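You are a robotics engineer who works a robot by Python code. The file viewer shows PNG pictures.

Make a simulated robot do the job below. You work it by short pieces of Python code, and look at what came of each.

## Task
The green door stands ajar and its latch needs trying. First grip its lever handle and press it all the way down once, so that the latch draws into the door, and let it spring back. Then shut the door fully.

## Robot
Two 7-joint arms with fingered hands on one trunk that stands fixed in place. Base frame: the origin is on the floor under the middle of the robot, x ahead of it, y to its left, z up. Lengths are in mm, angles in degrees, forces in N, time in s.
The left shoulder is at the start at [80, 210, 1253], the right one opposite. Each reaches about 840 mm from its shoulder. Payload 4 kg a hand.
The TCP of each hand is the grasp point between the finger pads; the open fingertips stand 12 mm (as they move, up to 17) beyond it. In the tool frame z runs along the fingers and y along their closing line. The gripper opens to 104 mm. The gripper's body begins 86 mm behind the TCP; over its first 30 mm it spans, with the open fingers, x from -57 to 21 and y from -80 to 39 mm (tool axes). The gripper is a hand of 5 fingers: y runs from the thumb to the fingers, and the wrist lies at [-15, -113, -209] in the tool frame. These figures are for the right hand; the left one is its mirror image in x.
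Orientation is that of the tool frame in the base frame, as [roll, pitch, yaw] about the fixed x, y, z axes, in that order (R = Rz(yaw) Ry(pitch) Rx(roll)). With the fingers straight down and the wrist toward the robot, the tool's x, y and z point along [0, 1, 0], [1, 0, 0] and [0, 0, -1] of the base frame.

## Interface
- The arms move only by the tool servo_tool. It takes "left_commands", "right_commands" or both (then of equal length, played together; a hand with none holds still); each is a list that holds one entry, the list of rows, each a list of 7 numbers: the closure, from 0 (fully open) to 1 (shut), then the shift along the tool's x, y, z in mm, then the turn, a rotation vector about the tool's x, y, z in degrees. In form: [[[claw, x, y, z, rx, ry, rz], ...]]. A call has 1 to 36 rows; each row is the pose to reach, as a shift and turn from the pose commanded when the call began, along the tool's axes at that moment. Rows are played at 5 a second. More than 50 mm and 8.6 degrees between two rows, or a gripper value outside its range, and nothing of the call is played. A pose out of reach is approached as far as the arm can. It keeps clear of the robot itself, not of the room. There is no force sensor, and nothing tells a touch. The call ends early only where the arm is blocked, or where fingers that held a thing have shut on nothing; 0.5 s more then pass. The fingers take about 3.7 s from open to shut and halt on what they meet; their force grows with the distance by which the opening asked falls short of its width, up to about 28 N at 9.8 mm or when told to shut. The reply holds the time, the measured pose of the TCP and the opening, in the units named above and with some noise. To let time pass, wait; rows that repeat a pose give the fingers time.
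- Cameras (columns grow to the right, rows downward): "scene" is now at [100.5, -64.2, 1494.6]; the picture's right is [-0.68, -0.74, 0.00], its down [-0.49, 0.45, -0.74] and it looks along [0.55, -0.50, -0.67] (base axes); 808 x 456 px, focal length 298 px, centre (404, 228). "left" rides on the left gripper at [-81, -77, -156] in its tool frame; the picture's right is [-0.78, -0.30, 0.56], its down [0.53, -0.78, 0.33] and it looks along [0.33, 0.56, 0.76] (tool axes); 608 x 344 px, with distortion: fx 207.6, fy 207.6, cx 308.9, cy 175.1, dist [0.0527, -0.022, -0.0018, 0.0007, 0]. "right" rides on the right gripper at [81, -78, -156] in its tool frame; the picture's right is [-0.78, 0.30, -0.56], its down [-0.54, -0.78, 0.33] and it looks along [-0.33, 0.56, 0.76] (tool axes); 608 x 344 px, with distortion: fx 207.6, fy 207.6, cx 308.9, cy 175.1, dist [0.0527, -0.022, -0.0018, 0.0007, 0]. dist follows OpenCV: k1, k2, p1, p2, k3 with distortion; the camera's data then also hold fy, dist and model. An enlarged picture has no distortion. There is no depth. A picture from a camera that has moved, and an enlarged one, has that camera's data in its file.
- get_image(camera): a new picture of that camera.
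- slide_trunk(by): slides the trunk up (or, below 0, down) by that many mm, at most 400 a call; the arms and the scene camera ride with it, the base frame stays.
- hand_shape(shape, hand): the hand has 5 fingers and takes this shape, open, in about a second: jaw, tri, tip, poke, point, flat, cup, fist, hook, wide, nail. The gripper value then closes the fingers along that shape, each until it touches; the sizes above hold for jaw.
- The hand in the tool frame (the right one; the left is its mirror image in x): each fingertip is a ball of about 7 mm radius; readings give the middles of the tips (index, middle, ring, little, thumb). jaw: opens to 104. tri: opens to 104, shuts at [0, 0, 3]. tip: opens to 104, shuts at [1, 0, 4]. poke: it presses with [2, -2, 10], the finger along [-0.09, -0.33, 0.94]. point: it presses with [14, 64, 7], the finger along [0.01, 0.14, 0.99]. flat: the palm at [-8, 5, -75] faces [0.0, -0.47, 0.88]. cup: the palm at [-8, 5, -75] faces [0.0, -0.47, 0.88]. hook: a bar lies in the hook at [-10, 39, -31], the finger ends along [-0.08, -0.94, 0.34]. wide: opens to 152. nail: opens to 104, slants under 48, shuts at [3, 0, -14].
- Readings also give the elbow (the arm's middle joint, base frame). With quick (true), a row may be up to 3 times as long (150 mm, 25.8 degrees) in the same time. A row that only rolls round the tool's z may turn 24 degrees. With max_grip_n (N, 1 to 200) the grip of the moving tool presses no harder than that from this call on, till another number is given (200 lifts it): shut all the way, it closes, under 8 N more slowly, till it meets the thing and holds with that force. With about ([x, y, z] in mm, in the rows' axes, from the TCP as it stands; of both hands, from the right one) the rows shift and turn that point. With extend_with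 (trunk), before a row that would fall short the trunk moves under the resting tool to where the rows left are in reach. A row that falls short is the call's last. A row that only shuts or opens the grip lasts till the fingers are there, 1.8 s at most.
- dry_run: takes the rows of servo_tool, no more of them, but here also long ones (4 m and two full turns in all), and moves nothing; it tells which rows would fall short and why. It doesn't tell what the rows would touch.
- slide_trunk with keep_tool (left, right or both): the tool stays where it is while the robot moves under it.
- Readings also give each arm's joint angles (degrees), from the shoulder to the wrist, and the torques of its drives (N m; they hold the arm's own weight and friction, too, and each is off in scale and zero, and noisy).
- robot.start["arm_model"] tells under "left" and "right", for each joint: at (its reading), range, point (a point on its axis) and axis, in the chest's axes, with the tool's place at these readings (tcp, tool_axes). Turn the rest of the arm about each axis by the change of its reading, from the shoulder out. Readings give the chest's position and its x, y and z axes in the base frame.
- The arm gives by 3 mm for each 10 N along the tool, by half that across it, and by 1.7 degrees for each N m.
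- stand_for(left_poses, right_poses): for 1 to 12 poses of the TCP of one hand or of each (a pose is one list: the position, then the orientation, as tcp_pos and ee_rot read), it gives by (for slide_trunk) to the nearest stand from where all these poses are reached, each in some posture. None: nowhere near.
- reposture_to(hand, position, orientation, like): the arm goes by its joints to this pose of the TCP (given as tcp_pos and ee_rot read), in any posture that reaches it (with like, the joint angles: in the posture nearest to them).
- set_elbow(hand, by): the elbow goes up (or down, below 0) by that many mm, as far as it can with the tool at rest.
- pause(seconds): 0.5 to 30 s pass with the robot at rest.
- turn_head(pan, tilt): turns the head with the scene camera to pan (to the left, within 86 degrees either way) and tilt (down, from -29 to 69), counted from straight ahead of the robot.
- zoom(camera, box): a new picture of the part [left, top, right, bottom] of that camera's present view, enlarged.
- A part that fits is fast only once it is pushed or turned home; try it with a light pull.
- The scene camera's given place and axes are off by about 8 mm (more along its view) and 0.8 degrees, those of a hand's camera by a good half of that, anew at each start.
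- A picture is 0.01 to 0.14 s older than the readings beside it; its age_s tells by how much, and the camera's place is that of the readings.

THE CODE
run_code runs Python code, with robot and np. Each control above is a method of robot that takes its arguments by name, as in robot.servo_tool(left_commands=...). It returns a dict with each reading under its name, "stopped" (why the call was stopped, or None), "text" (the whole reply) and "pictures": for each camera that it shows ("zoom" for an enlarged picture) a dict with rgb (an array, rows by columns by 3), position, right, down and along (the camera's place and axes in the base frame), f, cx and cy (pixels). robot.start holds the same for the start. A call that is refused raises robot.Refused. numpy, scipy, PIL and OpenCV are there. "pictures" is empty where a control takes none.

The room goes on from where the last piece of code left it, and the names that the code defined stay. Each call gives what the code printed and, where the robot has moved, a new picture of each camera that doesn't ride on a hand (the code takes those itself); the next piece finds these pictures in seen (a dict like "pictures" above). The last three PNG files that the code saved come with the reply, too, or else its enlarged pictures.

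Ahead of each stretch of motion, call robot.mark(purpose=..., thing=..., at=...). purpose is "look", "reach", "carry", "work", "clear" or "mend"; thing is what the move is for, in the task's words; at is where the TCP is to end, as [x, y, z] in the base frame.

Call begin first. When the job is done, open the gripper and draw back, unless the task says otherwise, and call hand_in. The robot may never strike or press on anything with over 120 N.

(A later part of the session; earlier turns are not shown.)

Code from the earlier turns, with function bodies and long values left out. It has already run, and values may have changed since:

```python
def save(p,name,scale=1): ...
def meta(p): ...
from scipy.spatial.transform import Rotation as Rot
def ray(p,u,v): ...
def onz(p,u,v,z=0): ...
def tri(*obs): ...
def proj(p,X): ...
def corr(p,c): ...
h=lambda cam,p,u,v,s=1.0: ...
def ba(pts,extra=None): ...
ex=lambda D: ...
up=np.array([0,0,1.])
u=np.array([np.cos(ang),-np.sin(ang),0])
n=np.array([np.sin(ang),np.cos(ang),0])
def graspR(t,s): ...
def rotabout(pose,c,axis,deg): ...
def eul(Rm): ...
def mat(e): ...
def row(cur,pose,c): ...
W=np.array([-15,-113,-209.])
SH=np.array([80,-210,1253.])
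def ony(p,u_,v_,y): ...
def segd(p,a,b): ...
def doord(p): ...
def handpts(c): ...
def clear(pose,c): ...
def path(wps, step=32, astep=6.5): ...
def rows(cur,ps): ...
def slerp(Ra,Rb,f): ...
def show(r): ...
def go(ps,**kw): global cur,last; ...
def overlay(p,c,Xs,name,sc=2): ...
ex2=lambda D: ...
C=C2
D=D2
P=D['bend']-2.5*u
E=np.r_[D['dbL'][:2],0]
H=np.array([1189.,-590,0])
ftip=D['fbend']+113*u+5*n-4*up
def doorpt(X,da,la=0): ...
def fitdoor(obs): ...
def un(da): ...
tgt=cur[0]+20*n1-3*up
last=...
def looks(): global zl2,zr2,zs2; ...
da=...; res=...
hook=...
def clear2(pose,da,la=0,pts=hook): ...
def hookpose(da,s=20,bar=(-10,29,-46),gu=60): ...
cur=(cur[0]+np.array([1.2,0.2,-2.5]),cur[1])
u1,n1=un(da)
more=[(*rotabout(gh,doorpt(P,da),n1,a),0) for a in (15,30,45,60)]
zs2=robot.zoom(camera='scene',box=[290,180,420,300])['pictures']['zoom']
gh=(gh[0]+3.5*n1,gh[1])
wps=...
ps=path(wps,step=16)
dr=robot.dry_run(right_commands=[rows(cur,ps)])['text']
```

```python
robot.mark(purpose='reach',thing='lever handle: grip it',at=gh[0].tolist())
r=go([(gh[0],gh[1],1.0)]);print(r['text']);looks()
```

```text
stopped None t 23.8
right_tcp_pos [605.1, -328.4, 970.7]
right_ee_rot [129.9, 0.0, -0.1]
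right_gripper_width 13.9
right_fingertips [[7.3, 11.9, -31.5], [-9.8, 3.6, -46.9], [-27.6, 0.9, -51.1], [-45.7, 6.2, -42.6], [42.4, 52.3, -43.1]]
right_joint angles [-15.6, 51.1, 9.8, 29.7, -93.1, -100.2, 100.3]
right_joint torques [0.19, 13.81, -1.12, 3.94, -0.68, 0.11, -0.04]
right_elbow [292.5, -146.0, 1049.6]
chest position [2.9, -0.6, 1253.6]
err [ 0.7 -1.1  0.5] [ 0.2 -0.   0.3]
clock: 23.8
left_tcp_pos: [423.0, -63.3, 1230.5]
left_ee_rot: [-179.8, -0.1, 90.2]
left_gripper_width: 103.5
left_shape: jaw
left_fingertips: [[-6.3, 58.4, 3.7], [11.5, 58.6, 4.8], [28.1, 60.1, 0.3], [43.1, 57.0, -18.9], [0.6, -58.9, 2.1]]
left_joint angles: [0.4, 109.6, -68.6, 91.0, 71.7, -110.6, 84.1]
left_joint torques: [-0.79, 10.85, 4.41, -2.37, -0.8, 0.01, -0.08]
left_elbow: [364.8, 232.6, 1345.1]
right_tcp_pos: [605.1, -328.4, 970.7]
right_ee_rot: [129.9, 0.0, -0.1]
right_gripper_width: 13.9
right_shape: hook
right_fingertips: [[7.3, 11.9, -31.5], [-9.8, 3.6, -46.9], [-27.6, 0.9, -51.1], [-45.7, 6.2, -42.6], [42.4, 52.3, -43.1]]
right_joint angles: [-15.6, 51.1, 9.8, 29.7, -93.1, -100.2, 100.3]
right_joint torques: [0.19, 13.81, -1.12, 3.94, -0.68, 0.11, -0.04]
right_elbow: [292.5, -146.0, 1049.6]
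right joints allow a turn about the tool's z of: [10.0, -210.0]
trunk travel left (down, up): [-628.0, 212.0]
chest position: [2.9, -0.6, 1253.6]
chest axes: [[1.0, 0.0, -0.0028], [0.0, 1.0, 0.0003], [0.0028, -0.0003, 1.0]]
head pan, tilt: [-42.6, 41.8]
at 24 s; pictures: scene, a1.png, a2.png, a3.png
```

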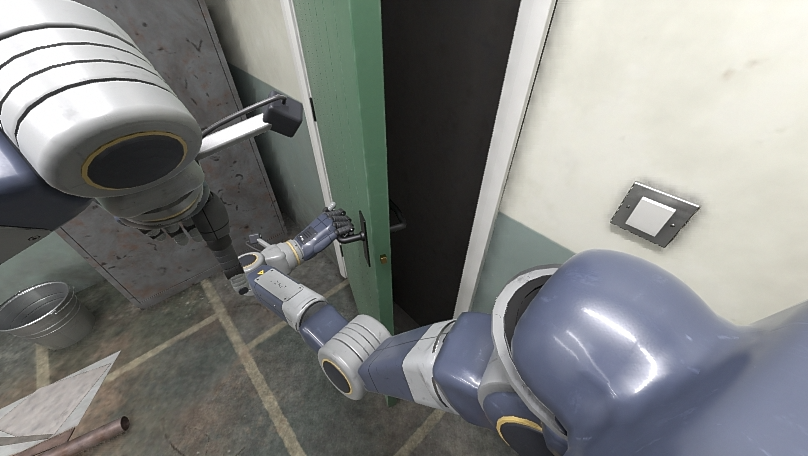

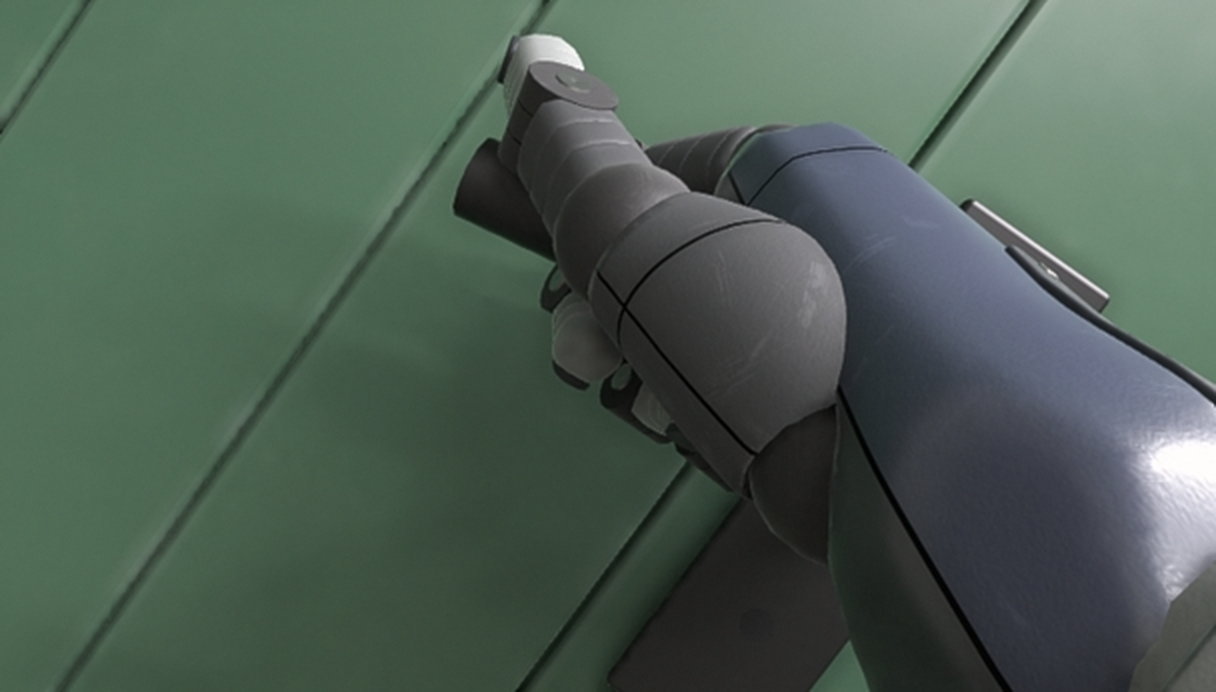

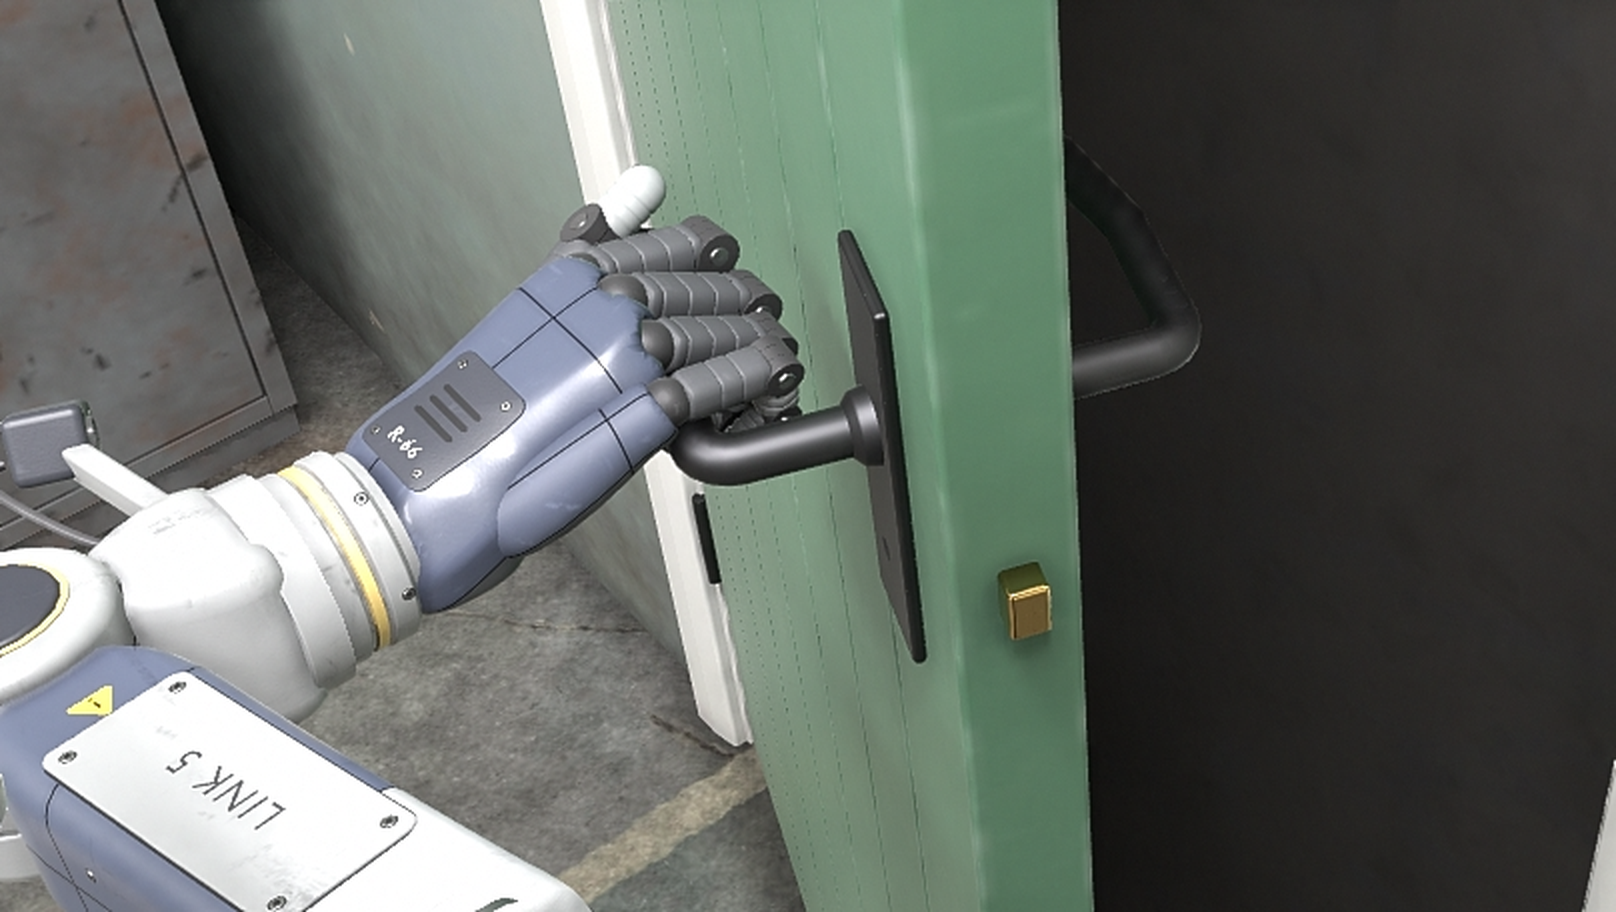

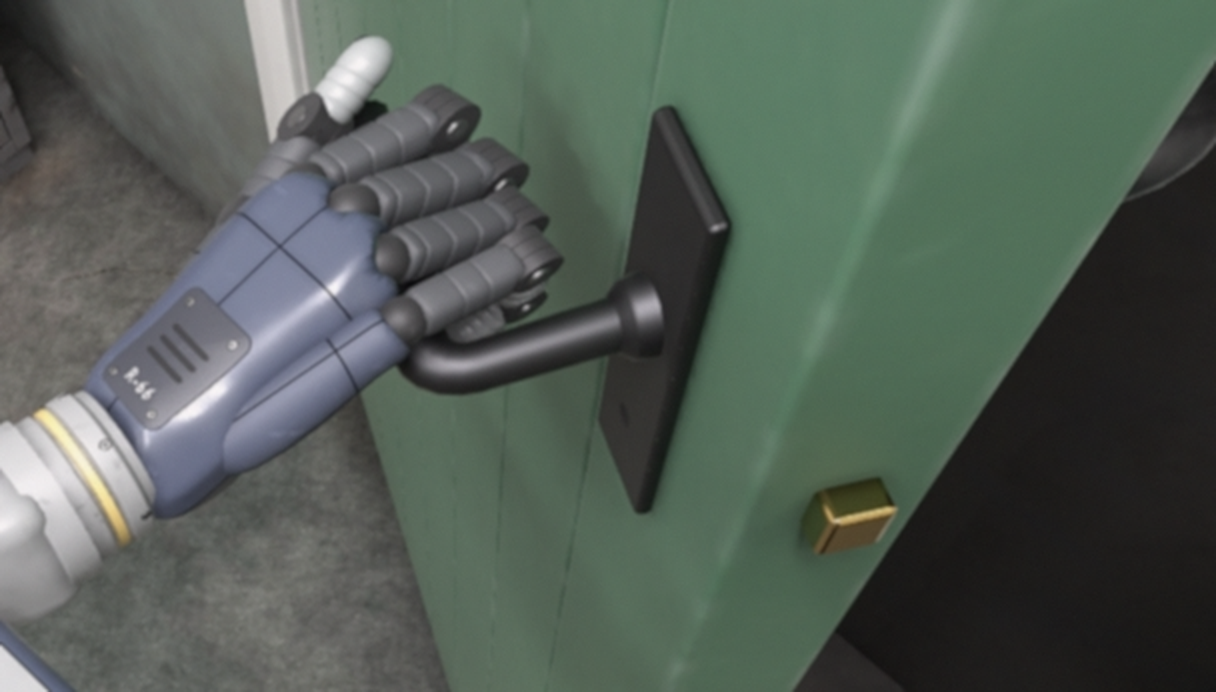

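```python
da,res=fitdoor([('latch',0,zs2,1030,613),('plBN',0,zs2,919,657),('plTN',0,zs2,880,315),('latch',1,zl2,856,532),('plTN',1,zl2,718,228)]);print(da,res)
u1,n1=un(da);P1=doorpt(P,da)
zs_grip,zr_grip=zs2,zr2;tq0=np.array(last['right_joint torques'])
fk=D['fbend']+57*u+5*up
overlay(zs2,0,[doorpt(X,da,a) for a in (-10,0,10) for X in (fk,ftip)],'b0.png')
ps=[(*rotabout(gh,P1,n1,a),1.0) for a in (2,6,11,16,21,25,28,30)]
robot.mark(purpose='work',thing='lever handle: press it all the way down',at=ps[-1][0].tolist())
r=go(ps);looks()
overlay(zs_grip,0,[doorpt(X,da,a) for a in (-10,0,10) for X in (fk,ftip)],'b0.png',1)
save(zr2,'a1.png',2)
overlay(zs2,0,[doorpt(X,da,a) for a in (0,10,20,30,40,50) for X in (fk,ftip)],'a2.png')
```

```text
3.369309343576118 [-1.4  0.6 -0.6  1.1 -1.4  1.2  1.3  1.1  1.2 -0.7]
stopped None t 26.0
right_tcp_pos [573.2, -315.2, 940.5]
right_ee_rot [141.3, 27.8, 2.0]
right_gripper_width 5.1
right_fingertips [[7.5, 3.9, -49.5], [-10.1, 1.2, -59.2], [-27.4, -1.8, -61.8], [-44.1, 0.0, -47.8], [38.8, 53.1, -42.7]]
right_joint angles [-17.3, 52.6, 16.5, 29.9, -88.4, -101.3, 73.1]
right_joint torques [-0.54, 13.42, -1.0, 4.24, -0.81, -0.66, -0.19]
right_elbow [292.9, -138.3, 1056.3]
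chest position [3.9, -0.2, 1253.4]
err [ 0.9 -0.6  0.9] [-0.2  0.  -0.4]
at 26 s; pictures: scene, b0.png, a1.png, a2.png
```

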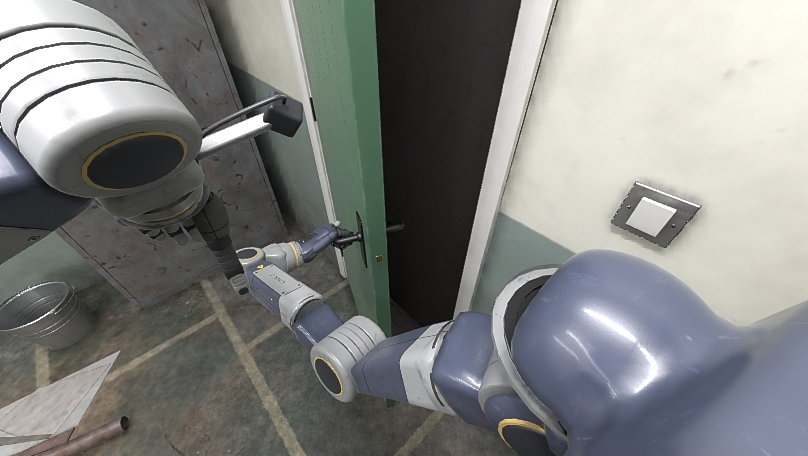

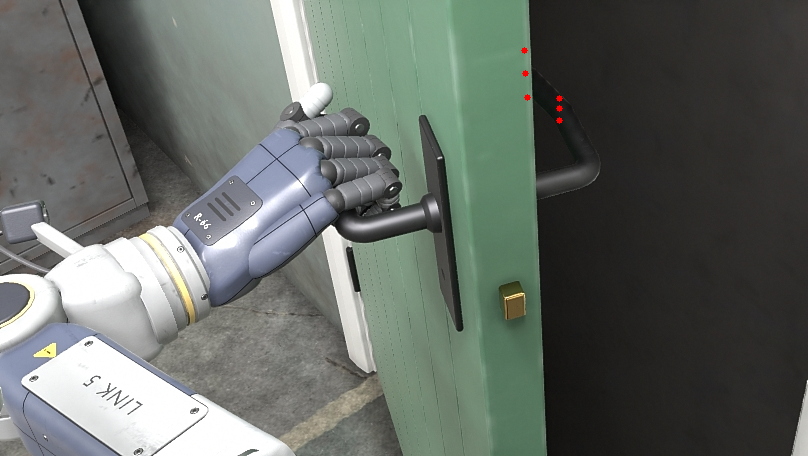

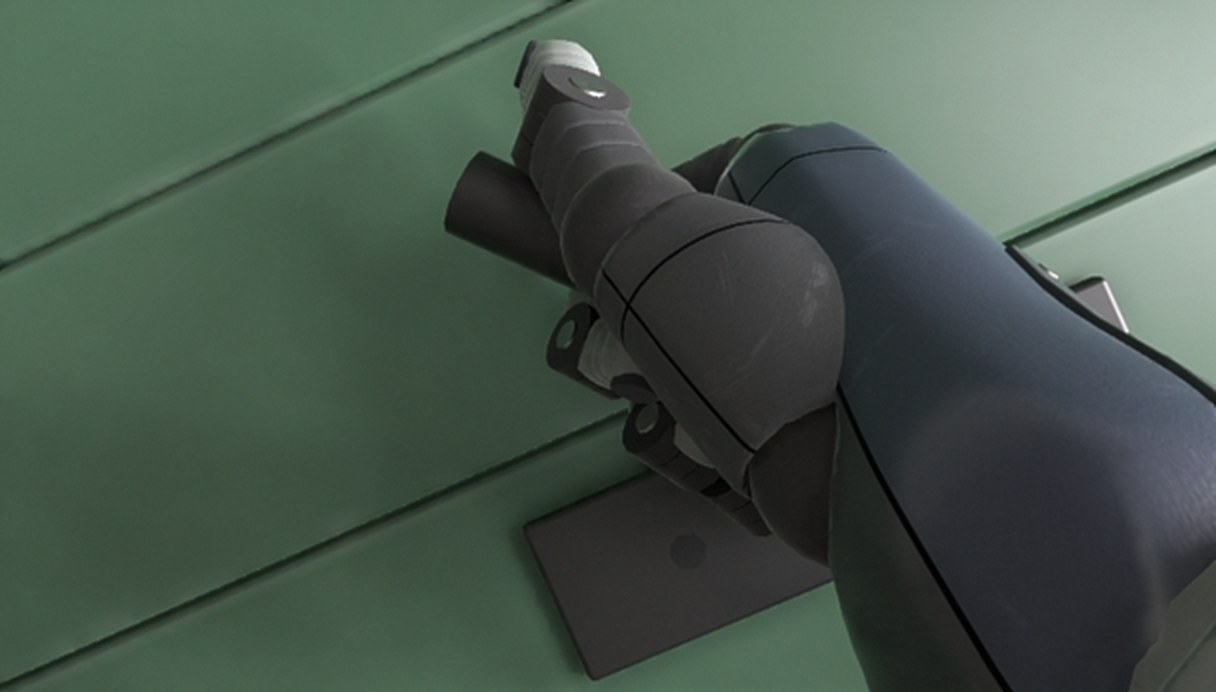

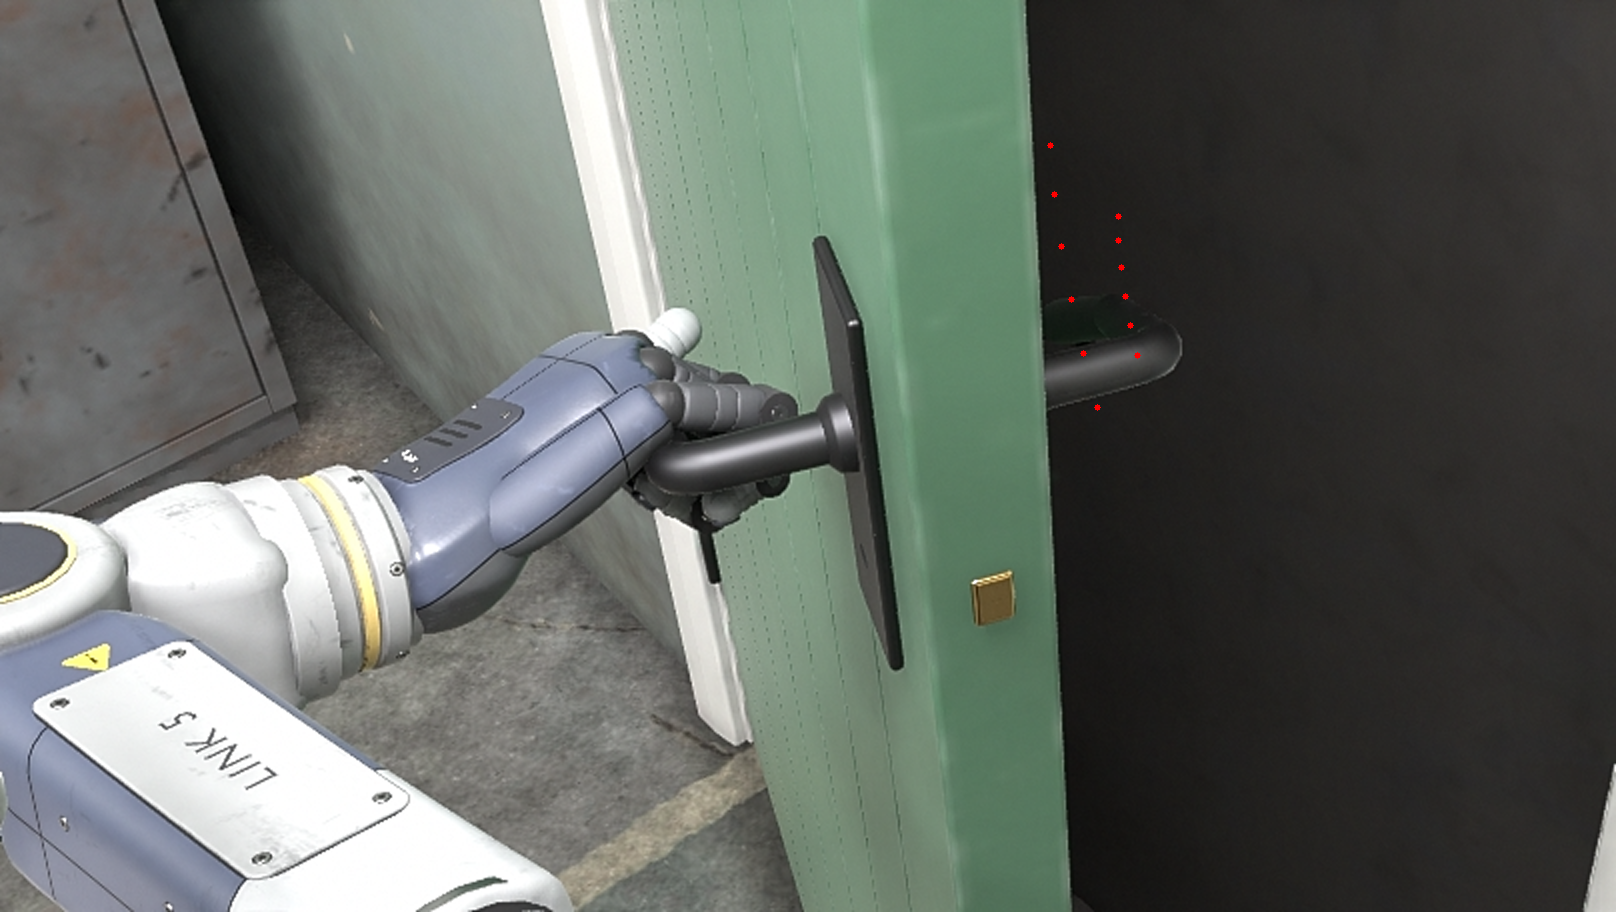

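```python
da,res=fitdoor([('plBN',0,zs2,896,664),('plTN',0,zs2,854,322)]);print(da,res)
u1,n1=un(da);P1=doorpt(P,da);g30=cur
def onplane(p,a,b,X0,nn):
    o,d=ray(p,a,b);return o+d*((X0-o)@nn)/(d@nn)
def leverang(p,tip,pl):
    q=corr(p,C[2]);T=onplane(q,tip[0]/2,tip[1]/2,doorpt(D['tip'],da),n1);B=onplane(q,pl[0]/2,pl[1]/2,doorpt(D['plBN'],da),n1)
    v=T-(P1+B-doorpt(D['plBN'],da));return np.degrees(np.arctan2(-v[2],v@u1))-2.1,np.hypot(v[2],v@u1)
print(leverang(zr2,(467,192),(594,675)))
ps=[(*rotabout(g30,P1,n1,a),1.0) for a in (2,4.5,7)]
robot.mark(purpose='work',thing='lever handle: press it all the way down',at=ps[-1][0].tolist())
r=go(ps);looks()
```

```text
2.82219957674207 [ 0.7  0.7 -0.2  0.8]
(np.float64(32.910856398715765), np.float64(113.98452914665191))
stopped None t 27.1
right_tcp_pos [564.4, -311.7, 934.3]
right_ee_rot [144.7, 34.4, 3.9]
right_gripper_width 3.0
right_fingertips [[6.7, 4.0, -53.4], [-9.3, -0.3, -63.5], [-26.9, -4.1, -64.2], [-42.7, -2.7, -52.6], [38.8, 53.1, -42.7]]
right_joint angles [-17.4, 52.8, 17.4, 30.1, -86.9, -102.1, 66.5]
right_joint torques [-0.22, 14.21, -1.24, 3.84, -0.65, -0.73, -0.08]
right_elbow [294.9, -131.8, 1056.7]
chest position [4.2, -0.3, 1253.4]
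err [ 1.4 -0.9 -1.1] [-0.3  0.3 -0.2]
at 27 s; pictures: scene, a1.png, a2.png, a3.png
```

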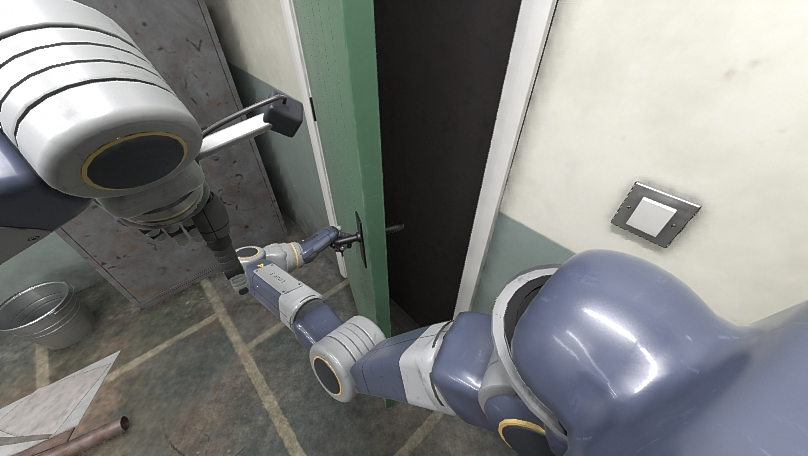

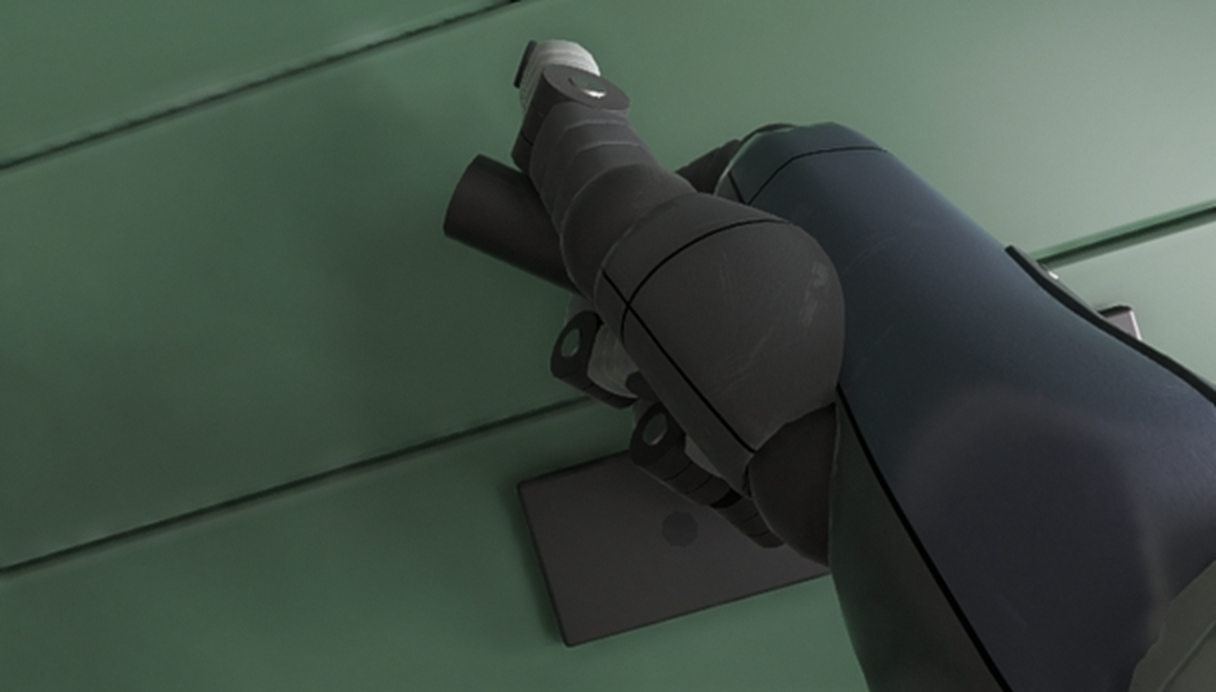

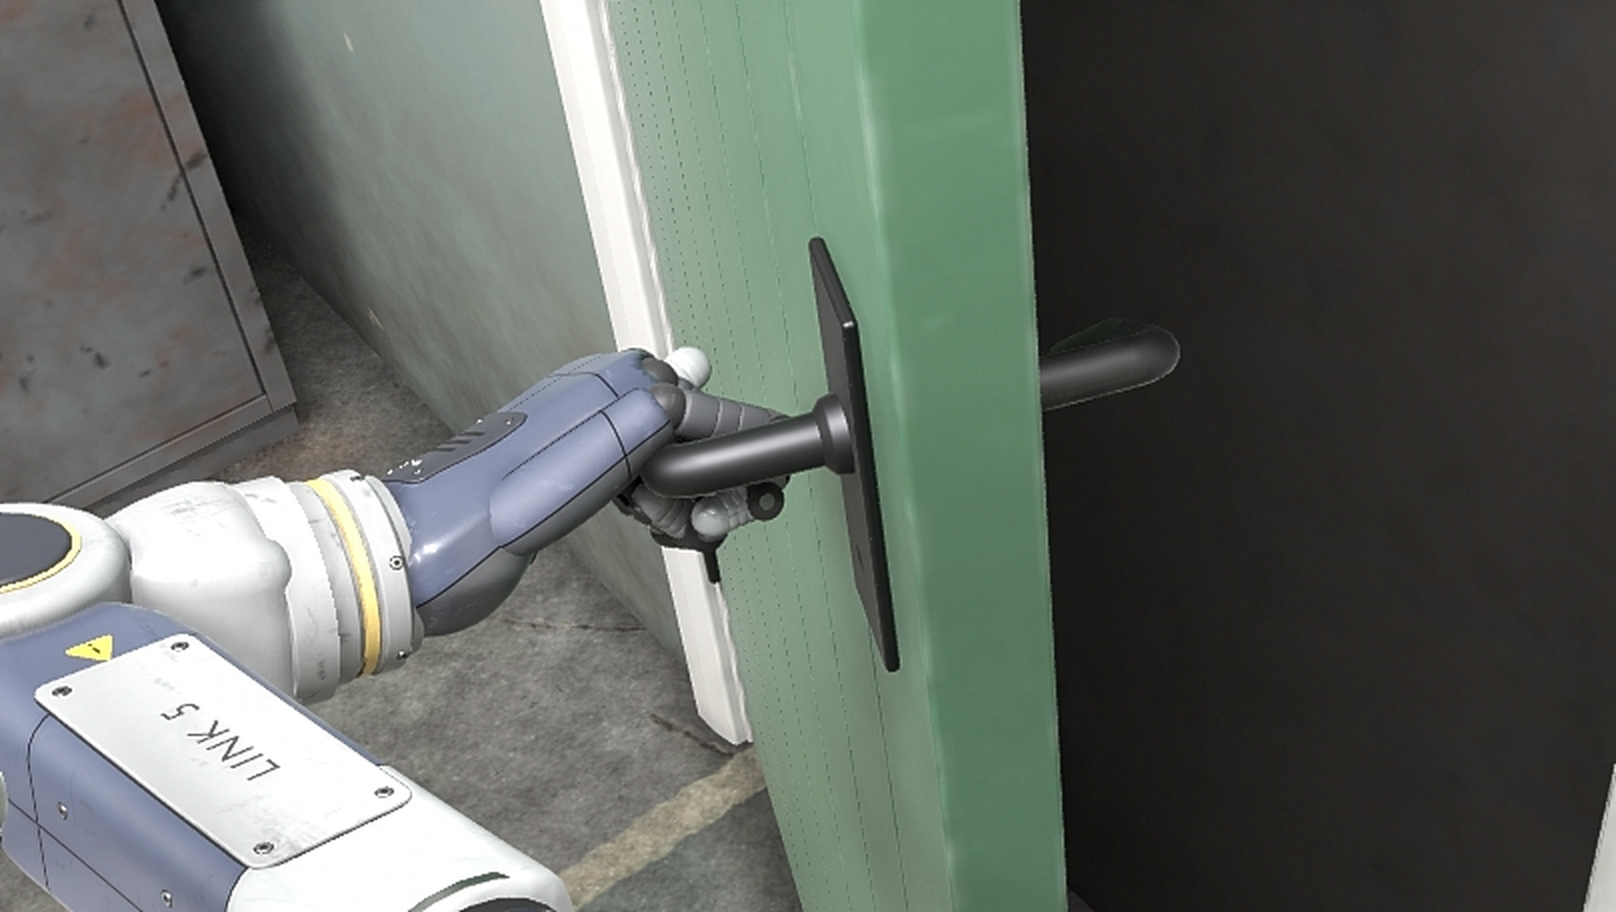

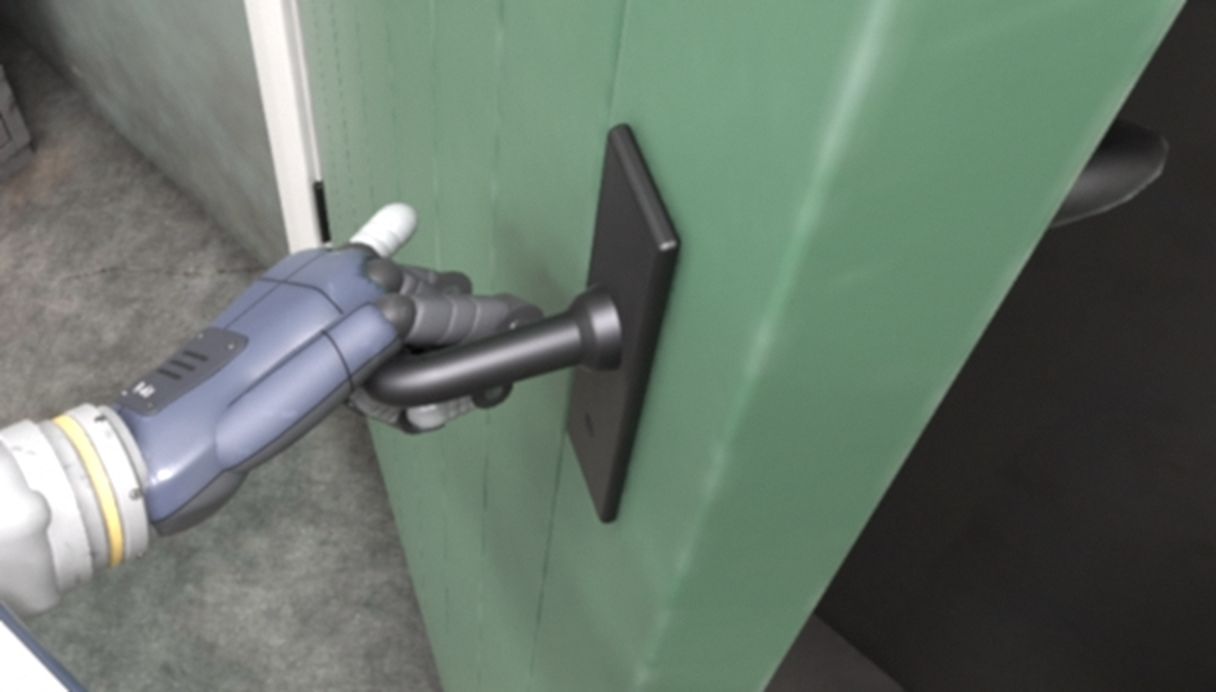

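```python
da,res=fitdoor([('plBN',0,zs2,891,666),('plTN',0,zs2,849,324)]);print(da,res)
u1,n1=un(da);P1=doorpt(P,da)
print(leverang(zr2,(466,195),(568,642)))
g37=cur
ps=[(*rotabout(g37,P1,n1,a),1.0) for a in (2,3.8,5)]
robot.mark(purpose='work',thing='lever handle: press it all the way down',at=ps[-1][0].tolist())
r=go(ps);looks()
```

```text
2.692234087780475 [ 0.8  0.5 -0.5  0.5]
(np.float64(40.28034993305081), np.float64(113.71931482876725))
stopped None t 28.2
right_tcp_pos [560.6, -311.7, 935.1]
right_ee_rot [147.5, 37.8, 5.6]
right_gripper_width 2.3
right_fingertips [[7.2, 2.7, -54.0], [-10.7, -2.3, -64.3], [-26.7, -6.0, -67.0], [-42.7, -3.6, -56.5], [45.1, 50.9, -43.2]]
right_joint angles [-17.4, 53.1, 18.0, 30.9, -86.1, -102.7, 62.1]
right_joint torques [-1.29, 10.94, 0.2, 2.31, 0.81, -2.43, -0.8]
right_elbow [294.7, -135.8, 1055.5]
chest position [6.6, -1.3, 1252.3]
err [ 4.5 -3.7  1.9] [-0.3 -0.8 -0.2]
at 28 s; pictures: scene, a1.png, a2.png, a3.png
```

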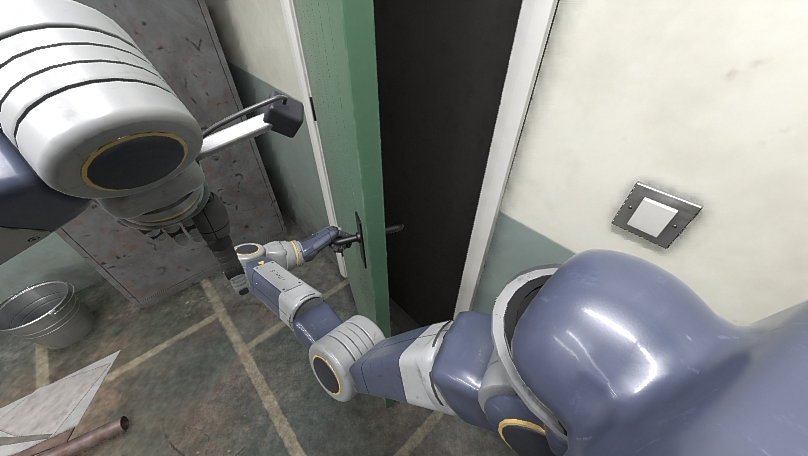

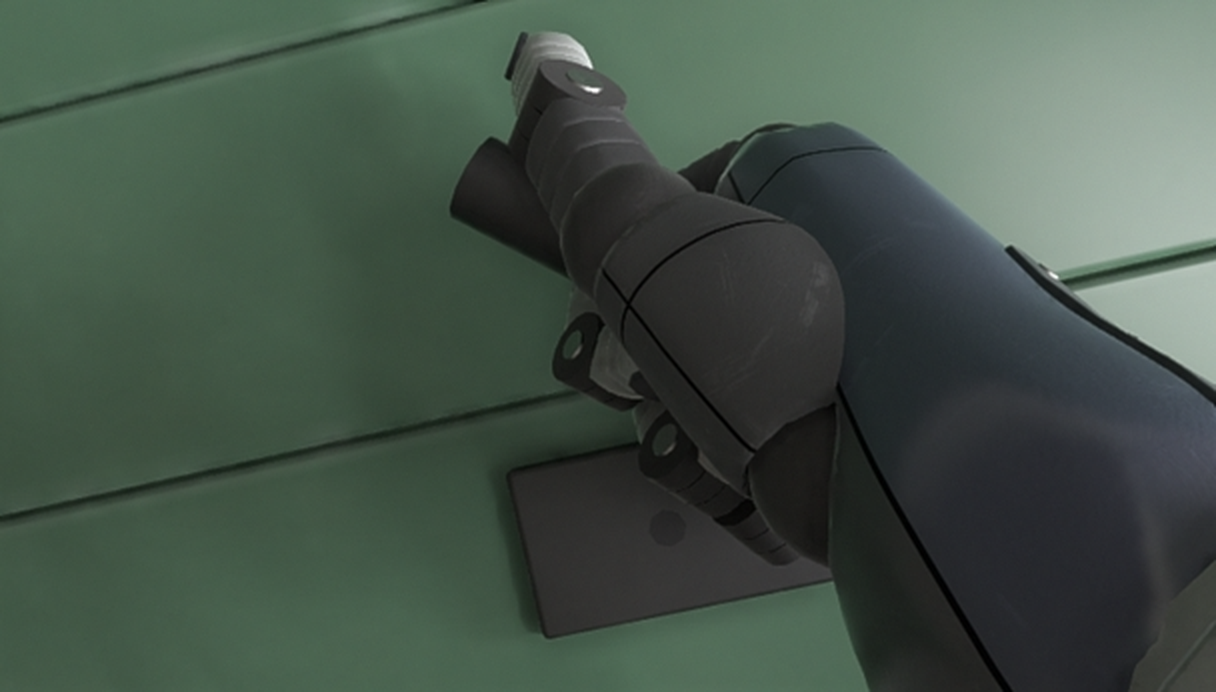

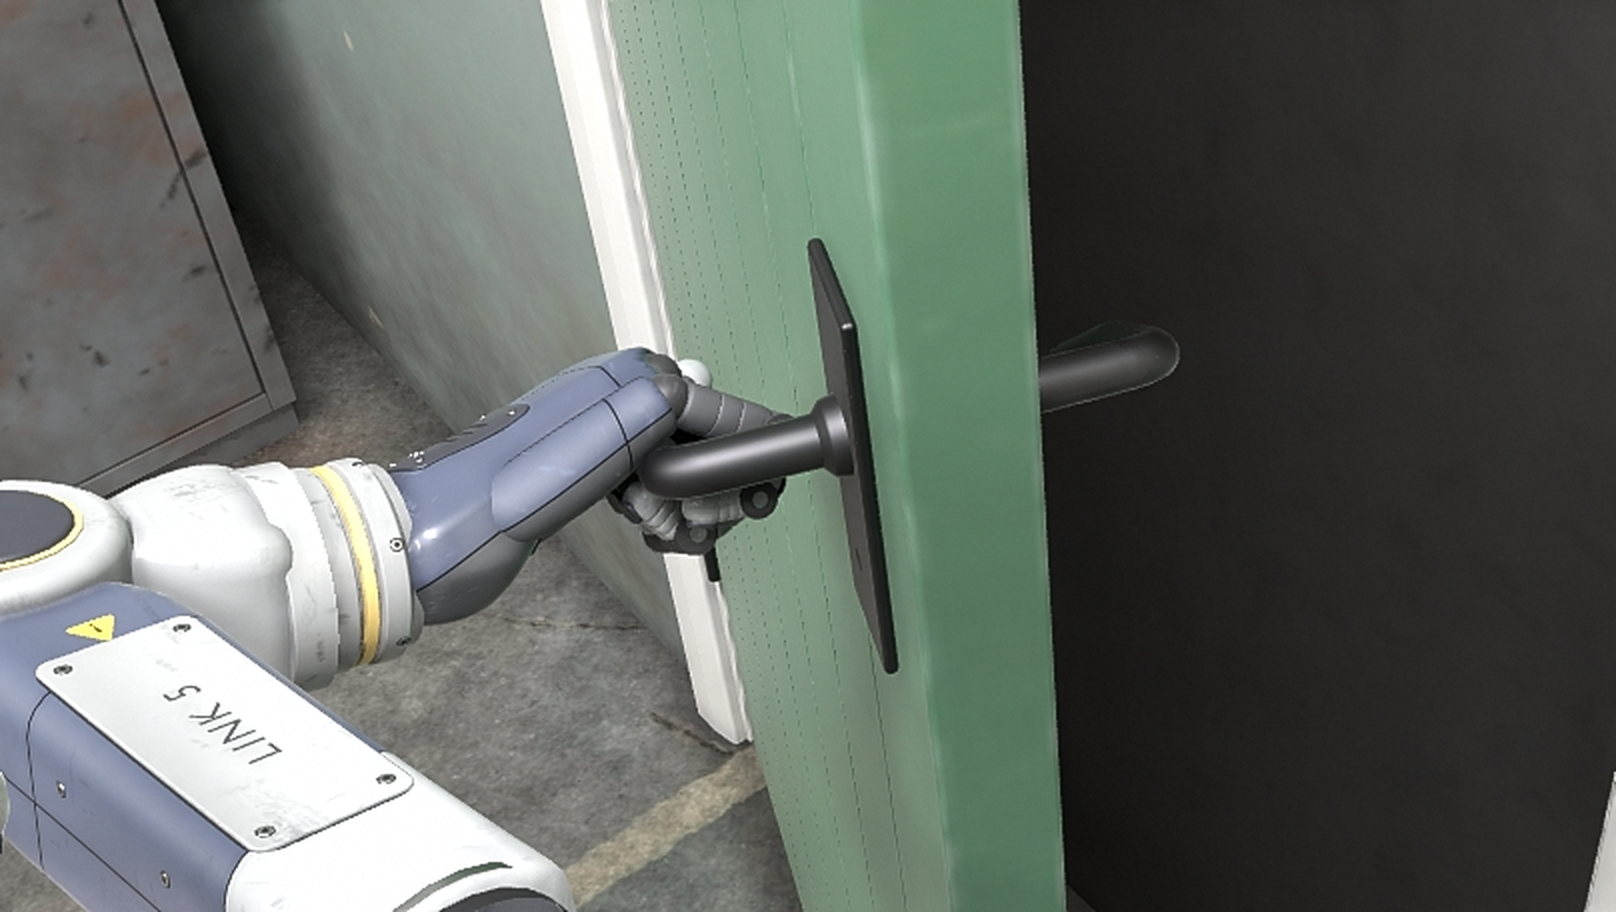

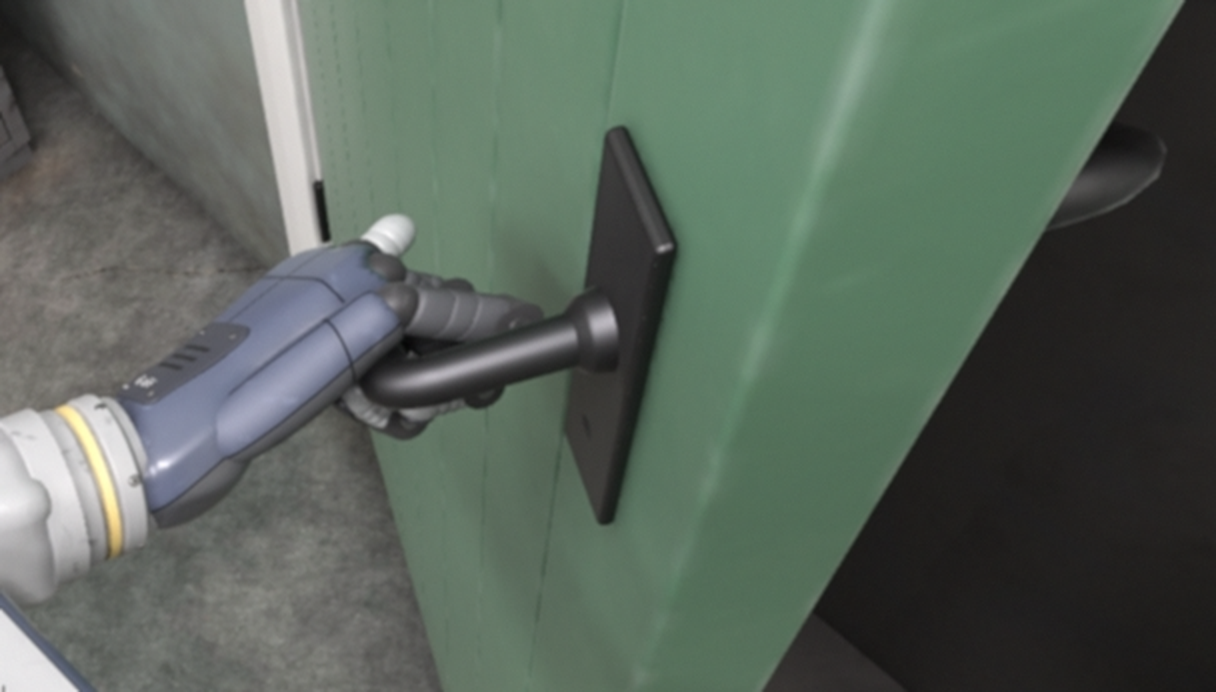

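```python
print(leverang(zr2,(475,178),(547,634)))
g42=cur
angs=[-2,-6,-10.5,-15,-20,-25,-30,-35,-39.5,-43,-45.5,-46.5]
ps=[]
for i,a in enumerate(angs):
    p,R_=rotabout(g42,P1,n1,a);f=(i+1)/len(angs)
    ps.append((p+7*f*f*n1,R_,max(.4,1-.07*(i+1))))
dr=robot.dry_run(right_commands=[rows(cur,ps)])['text'];print(dr)
robot.mark(purpose='work',thing='lever handle: let it spring back',at=ps[-1][0].tolist())
r=go(ps);looks()
```

```text
(np.float64(40.55033990209362), np.float64(113.64450792001918))
every row is in reach
right fingertips at the last pose, as now bent (base frame): [[615.0, -282.0, 1012.0], [598.0, -270.0, 1013.0], [581.0, -266.0, 1010.0], [566.0, -276.0, 1004.0], [651.0, -321.0, 1046.0]]
stopped None t 30.9
right_tcp_pos [609.3, -323.7, 975.9]
right_ee_rot [127.9, -3.7, -0.6]
right_gripper_width 23.9
right_fingertips [[7.8, 14.2, -28.8], [-10.1, 15.3, -23.4], [-27.2, 11.1, -29.1], [-44.5, 5.8, -41.7], [48.9, 48.3, -41.5]]
right_joint angles [-15.5, 53.3, 8.9, 25.1, -93.9, -101.7, 106.2]
right_joint torques [0.49, 14.81, -1.71, 4.53, -1.32, -0.1, 0.05]
right_elbow [301.2, -144.7, 1059.6]
chest position [4.0, -0.4, 1253.4]
err [-1.  -1.  -0.2] [ 0.2  0.3 -0.2]
at 31 s; pictures: scene, a1.png, a2.png, a3.png
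```

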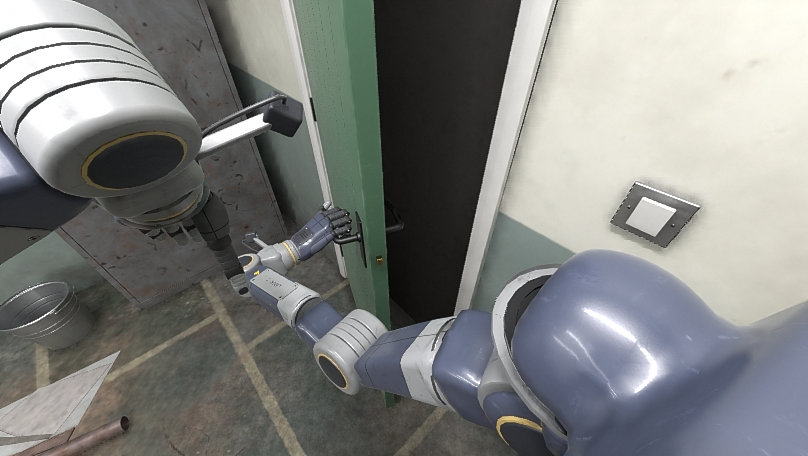

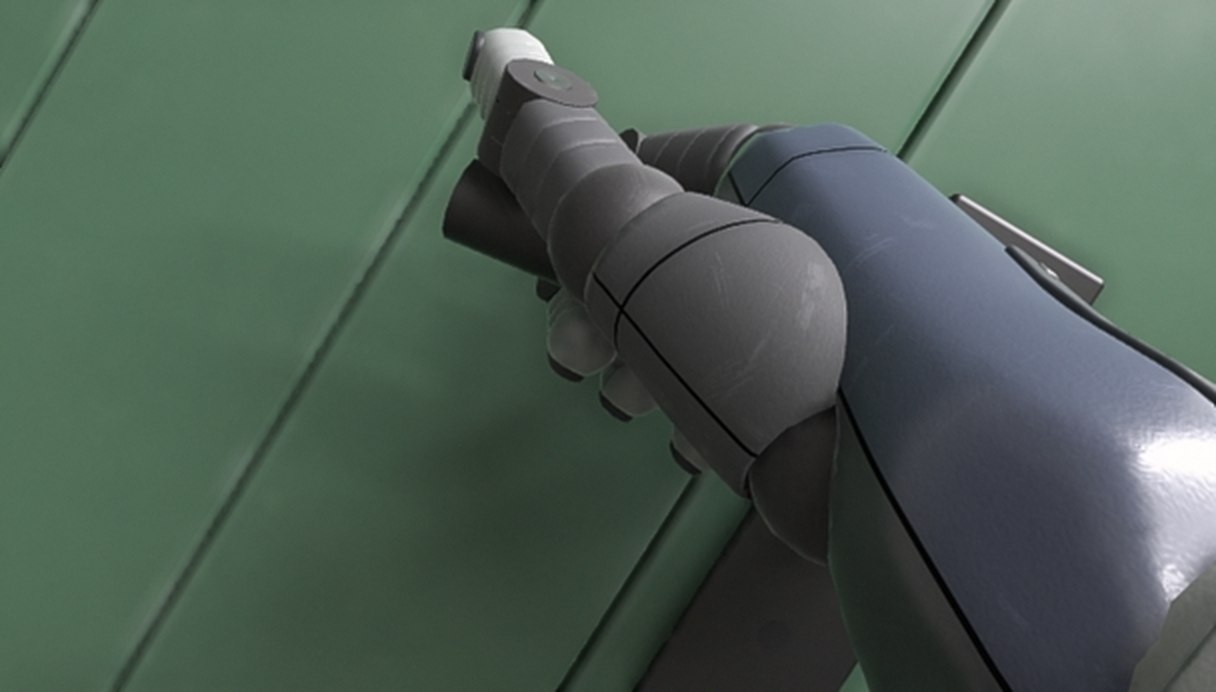

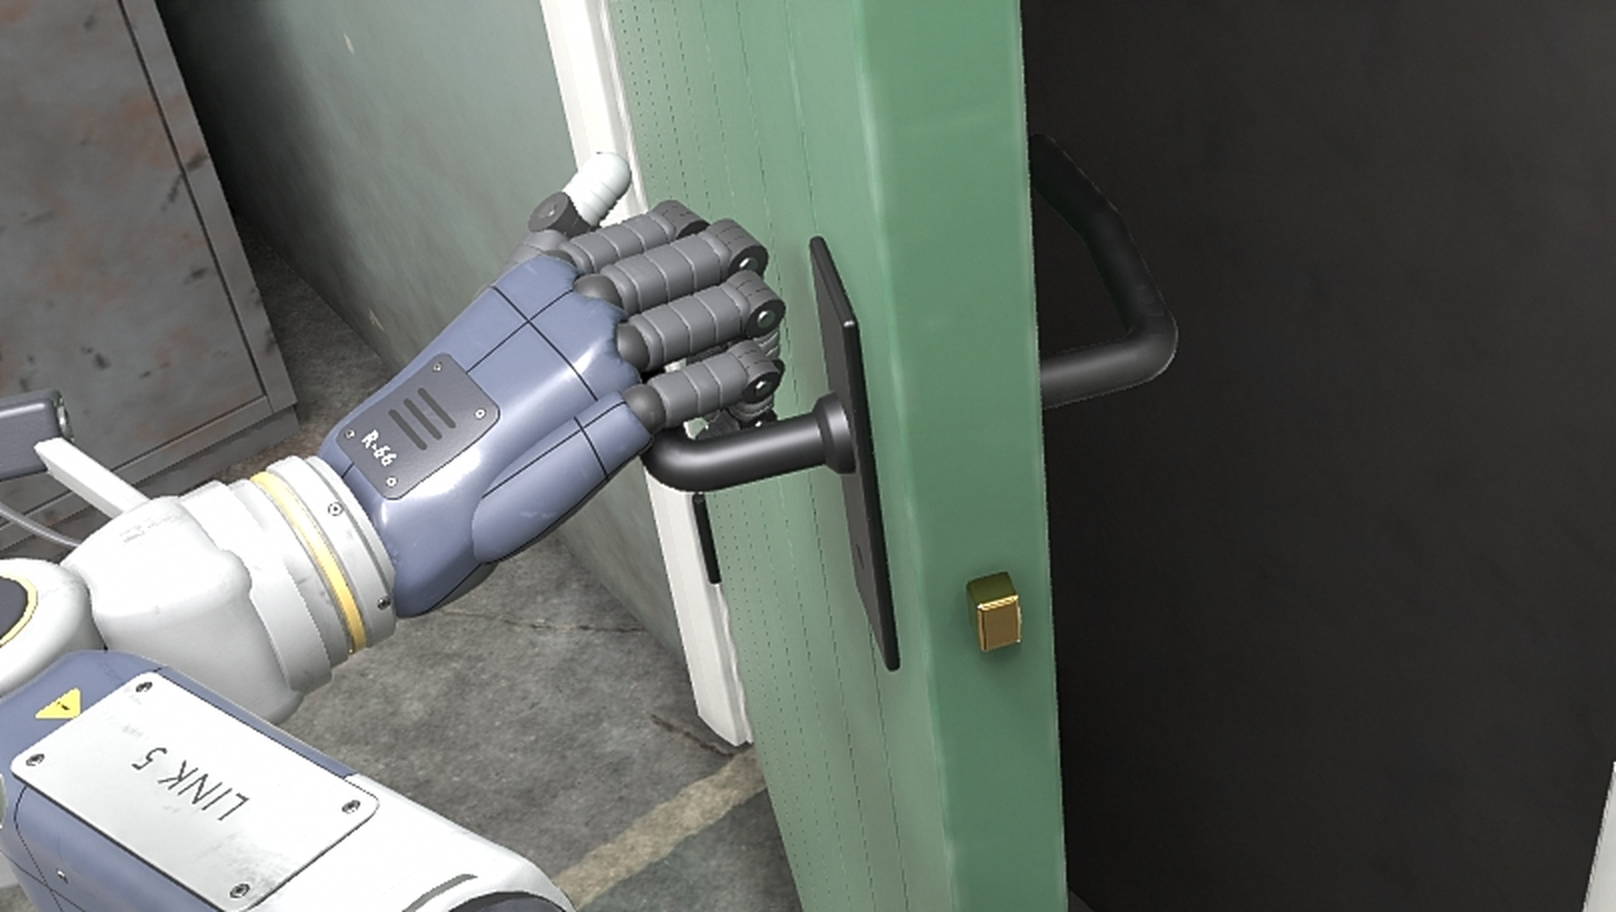

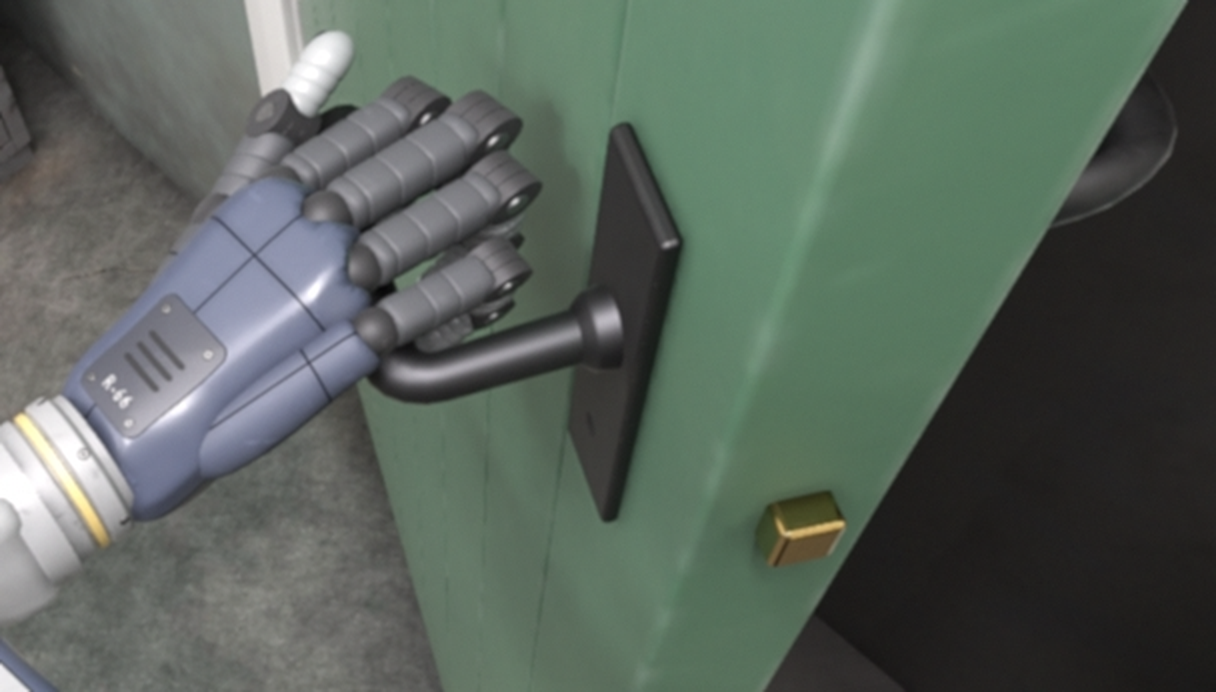

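```python
gs=cur;da0=da
w=np.r_[.15,.3,.5,.75,np.ones(13),.8,.6,.4,.2];angs=np.cumsum(w)/w.sum()*20.0
ps=[(*rotabout(gs,H,up,a),.55) for a in angs]
dr=robot.dry_run(right_commands=[rows(cur,ps+[(*rotabout(gs,H,up,24),.55)])])['text'];print(dr)
if dr.startswith('every row'):
    robot.mark(purpose='work',thing='green door: shut it',at=rotabout(gs,H,up,23)[0].tolist())
    r=go(ps)
def looks2():
    global zr2,zs2,rr2
    zr2=robot.zoom(camera='right',box=[230,110,430,270])['pictures']['zoom']
    zs2=robot.zoom(camera='scene',box=[400,150,530,270])['pictures']['zoom']
    rr2=robot.get_image(camera='right')['pictures']['right']
    save(zr2,'a1.png',2);save(zs2,'a2.png',2);save(rr2,'a3.png',2)
looks2()
```

```text
every row is in reach
right fingertips at the last pose, as now bent (base frame): [[552.0, -566.0, 1005.0], [537.0, -578.0, 1002.0], [519.0, -578.0, 1000.0], [497.0, -573.0, 1003.0], [591.0, -560.0, 1043.0]]
stopped None t 35.4
right_tcp_pos [553.6, -537.3, 977.4]
right_ee_rot [127.8, -3.8, 19.4]
right_gripper_width 18.2
right_fingertips [[7.8, 11.2, -34.8], [-9.8, 11.0, -30.9], [-27.2, 6.8, -36.2], [-44.1, 2.8, -47.0], [48.6, 48.7, -41.7]]
right_joint angles [7.7, 22.7, 12.7, 73.0, -89.6, -50.8, 86.6]
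right_joint torques [0.97, 9.69, -0.8, 5.33, -0.93, 0.46, 0.08]
right_elbow [176.9, -218.6, 967.2]
chest position [4.6, -0.3, 1254.0]
err [-0.2 -0.6  1.3] [-0.   0.3 -0.2]
at 35 s; pictures: scene, a1.png, a2.png, a3.png
```

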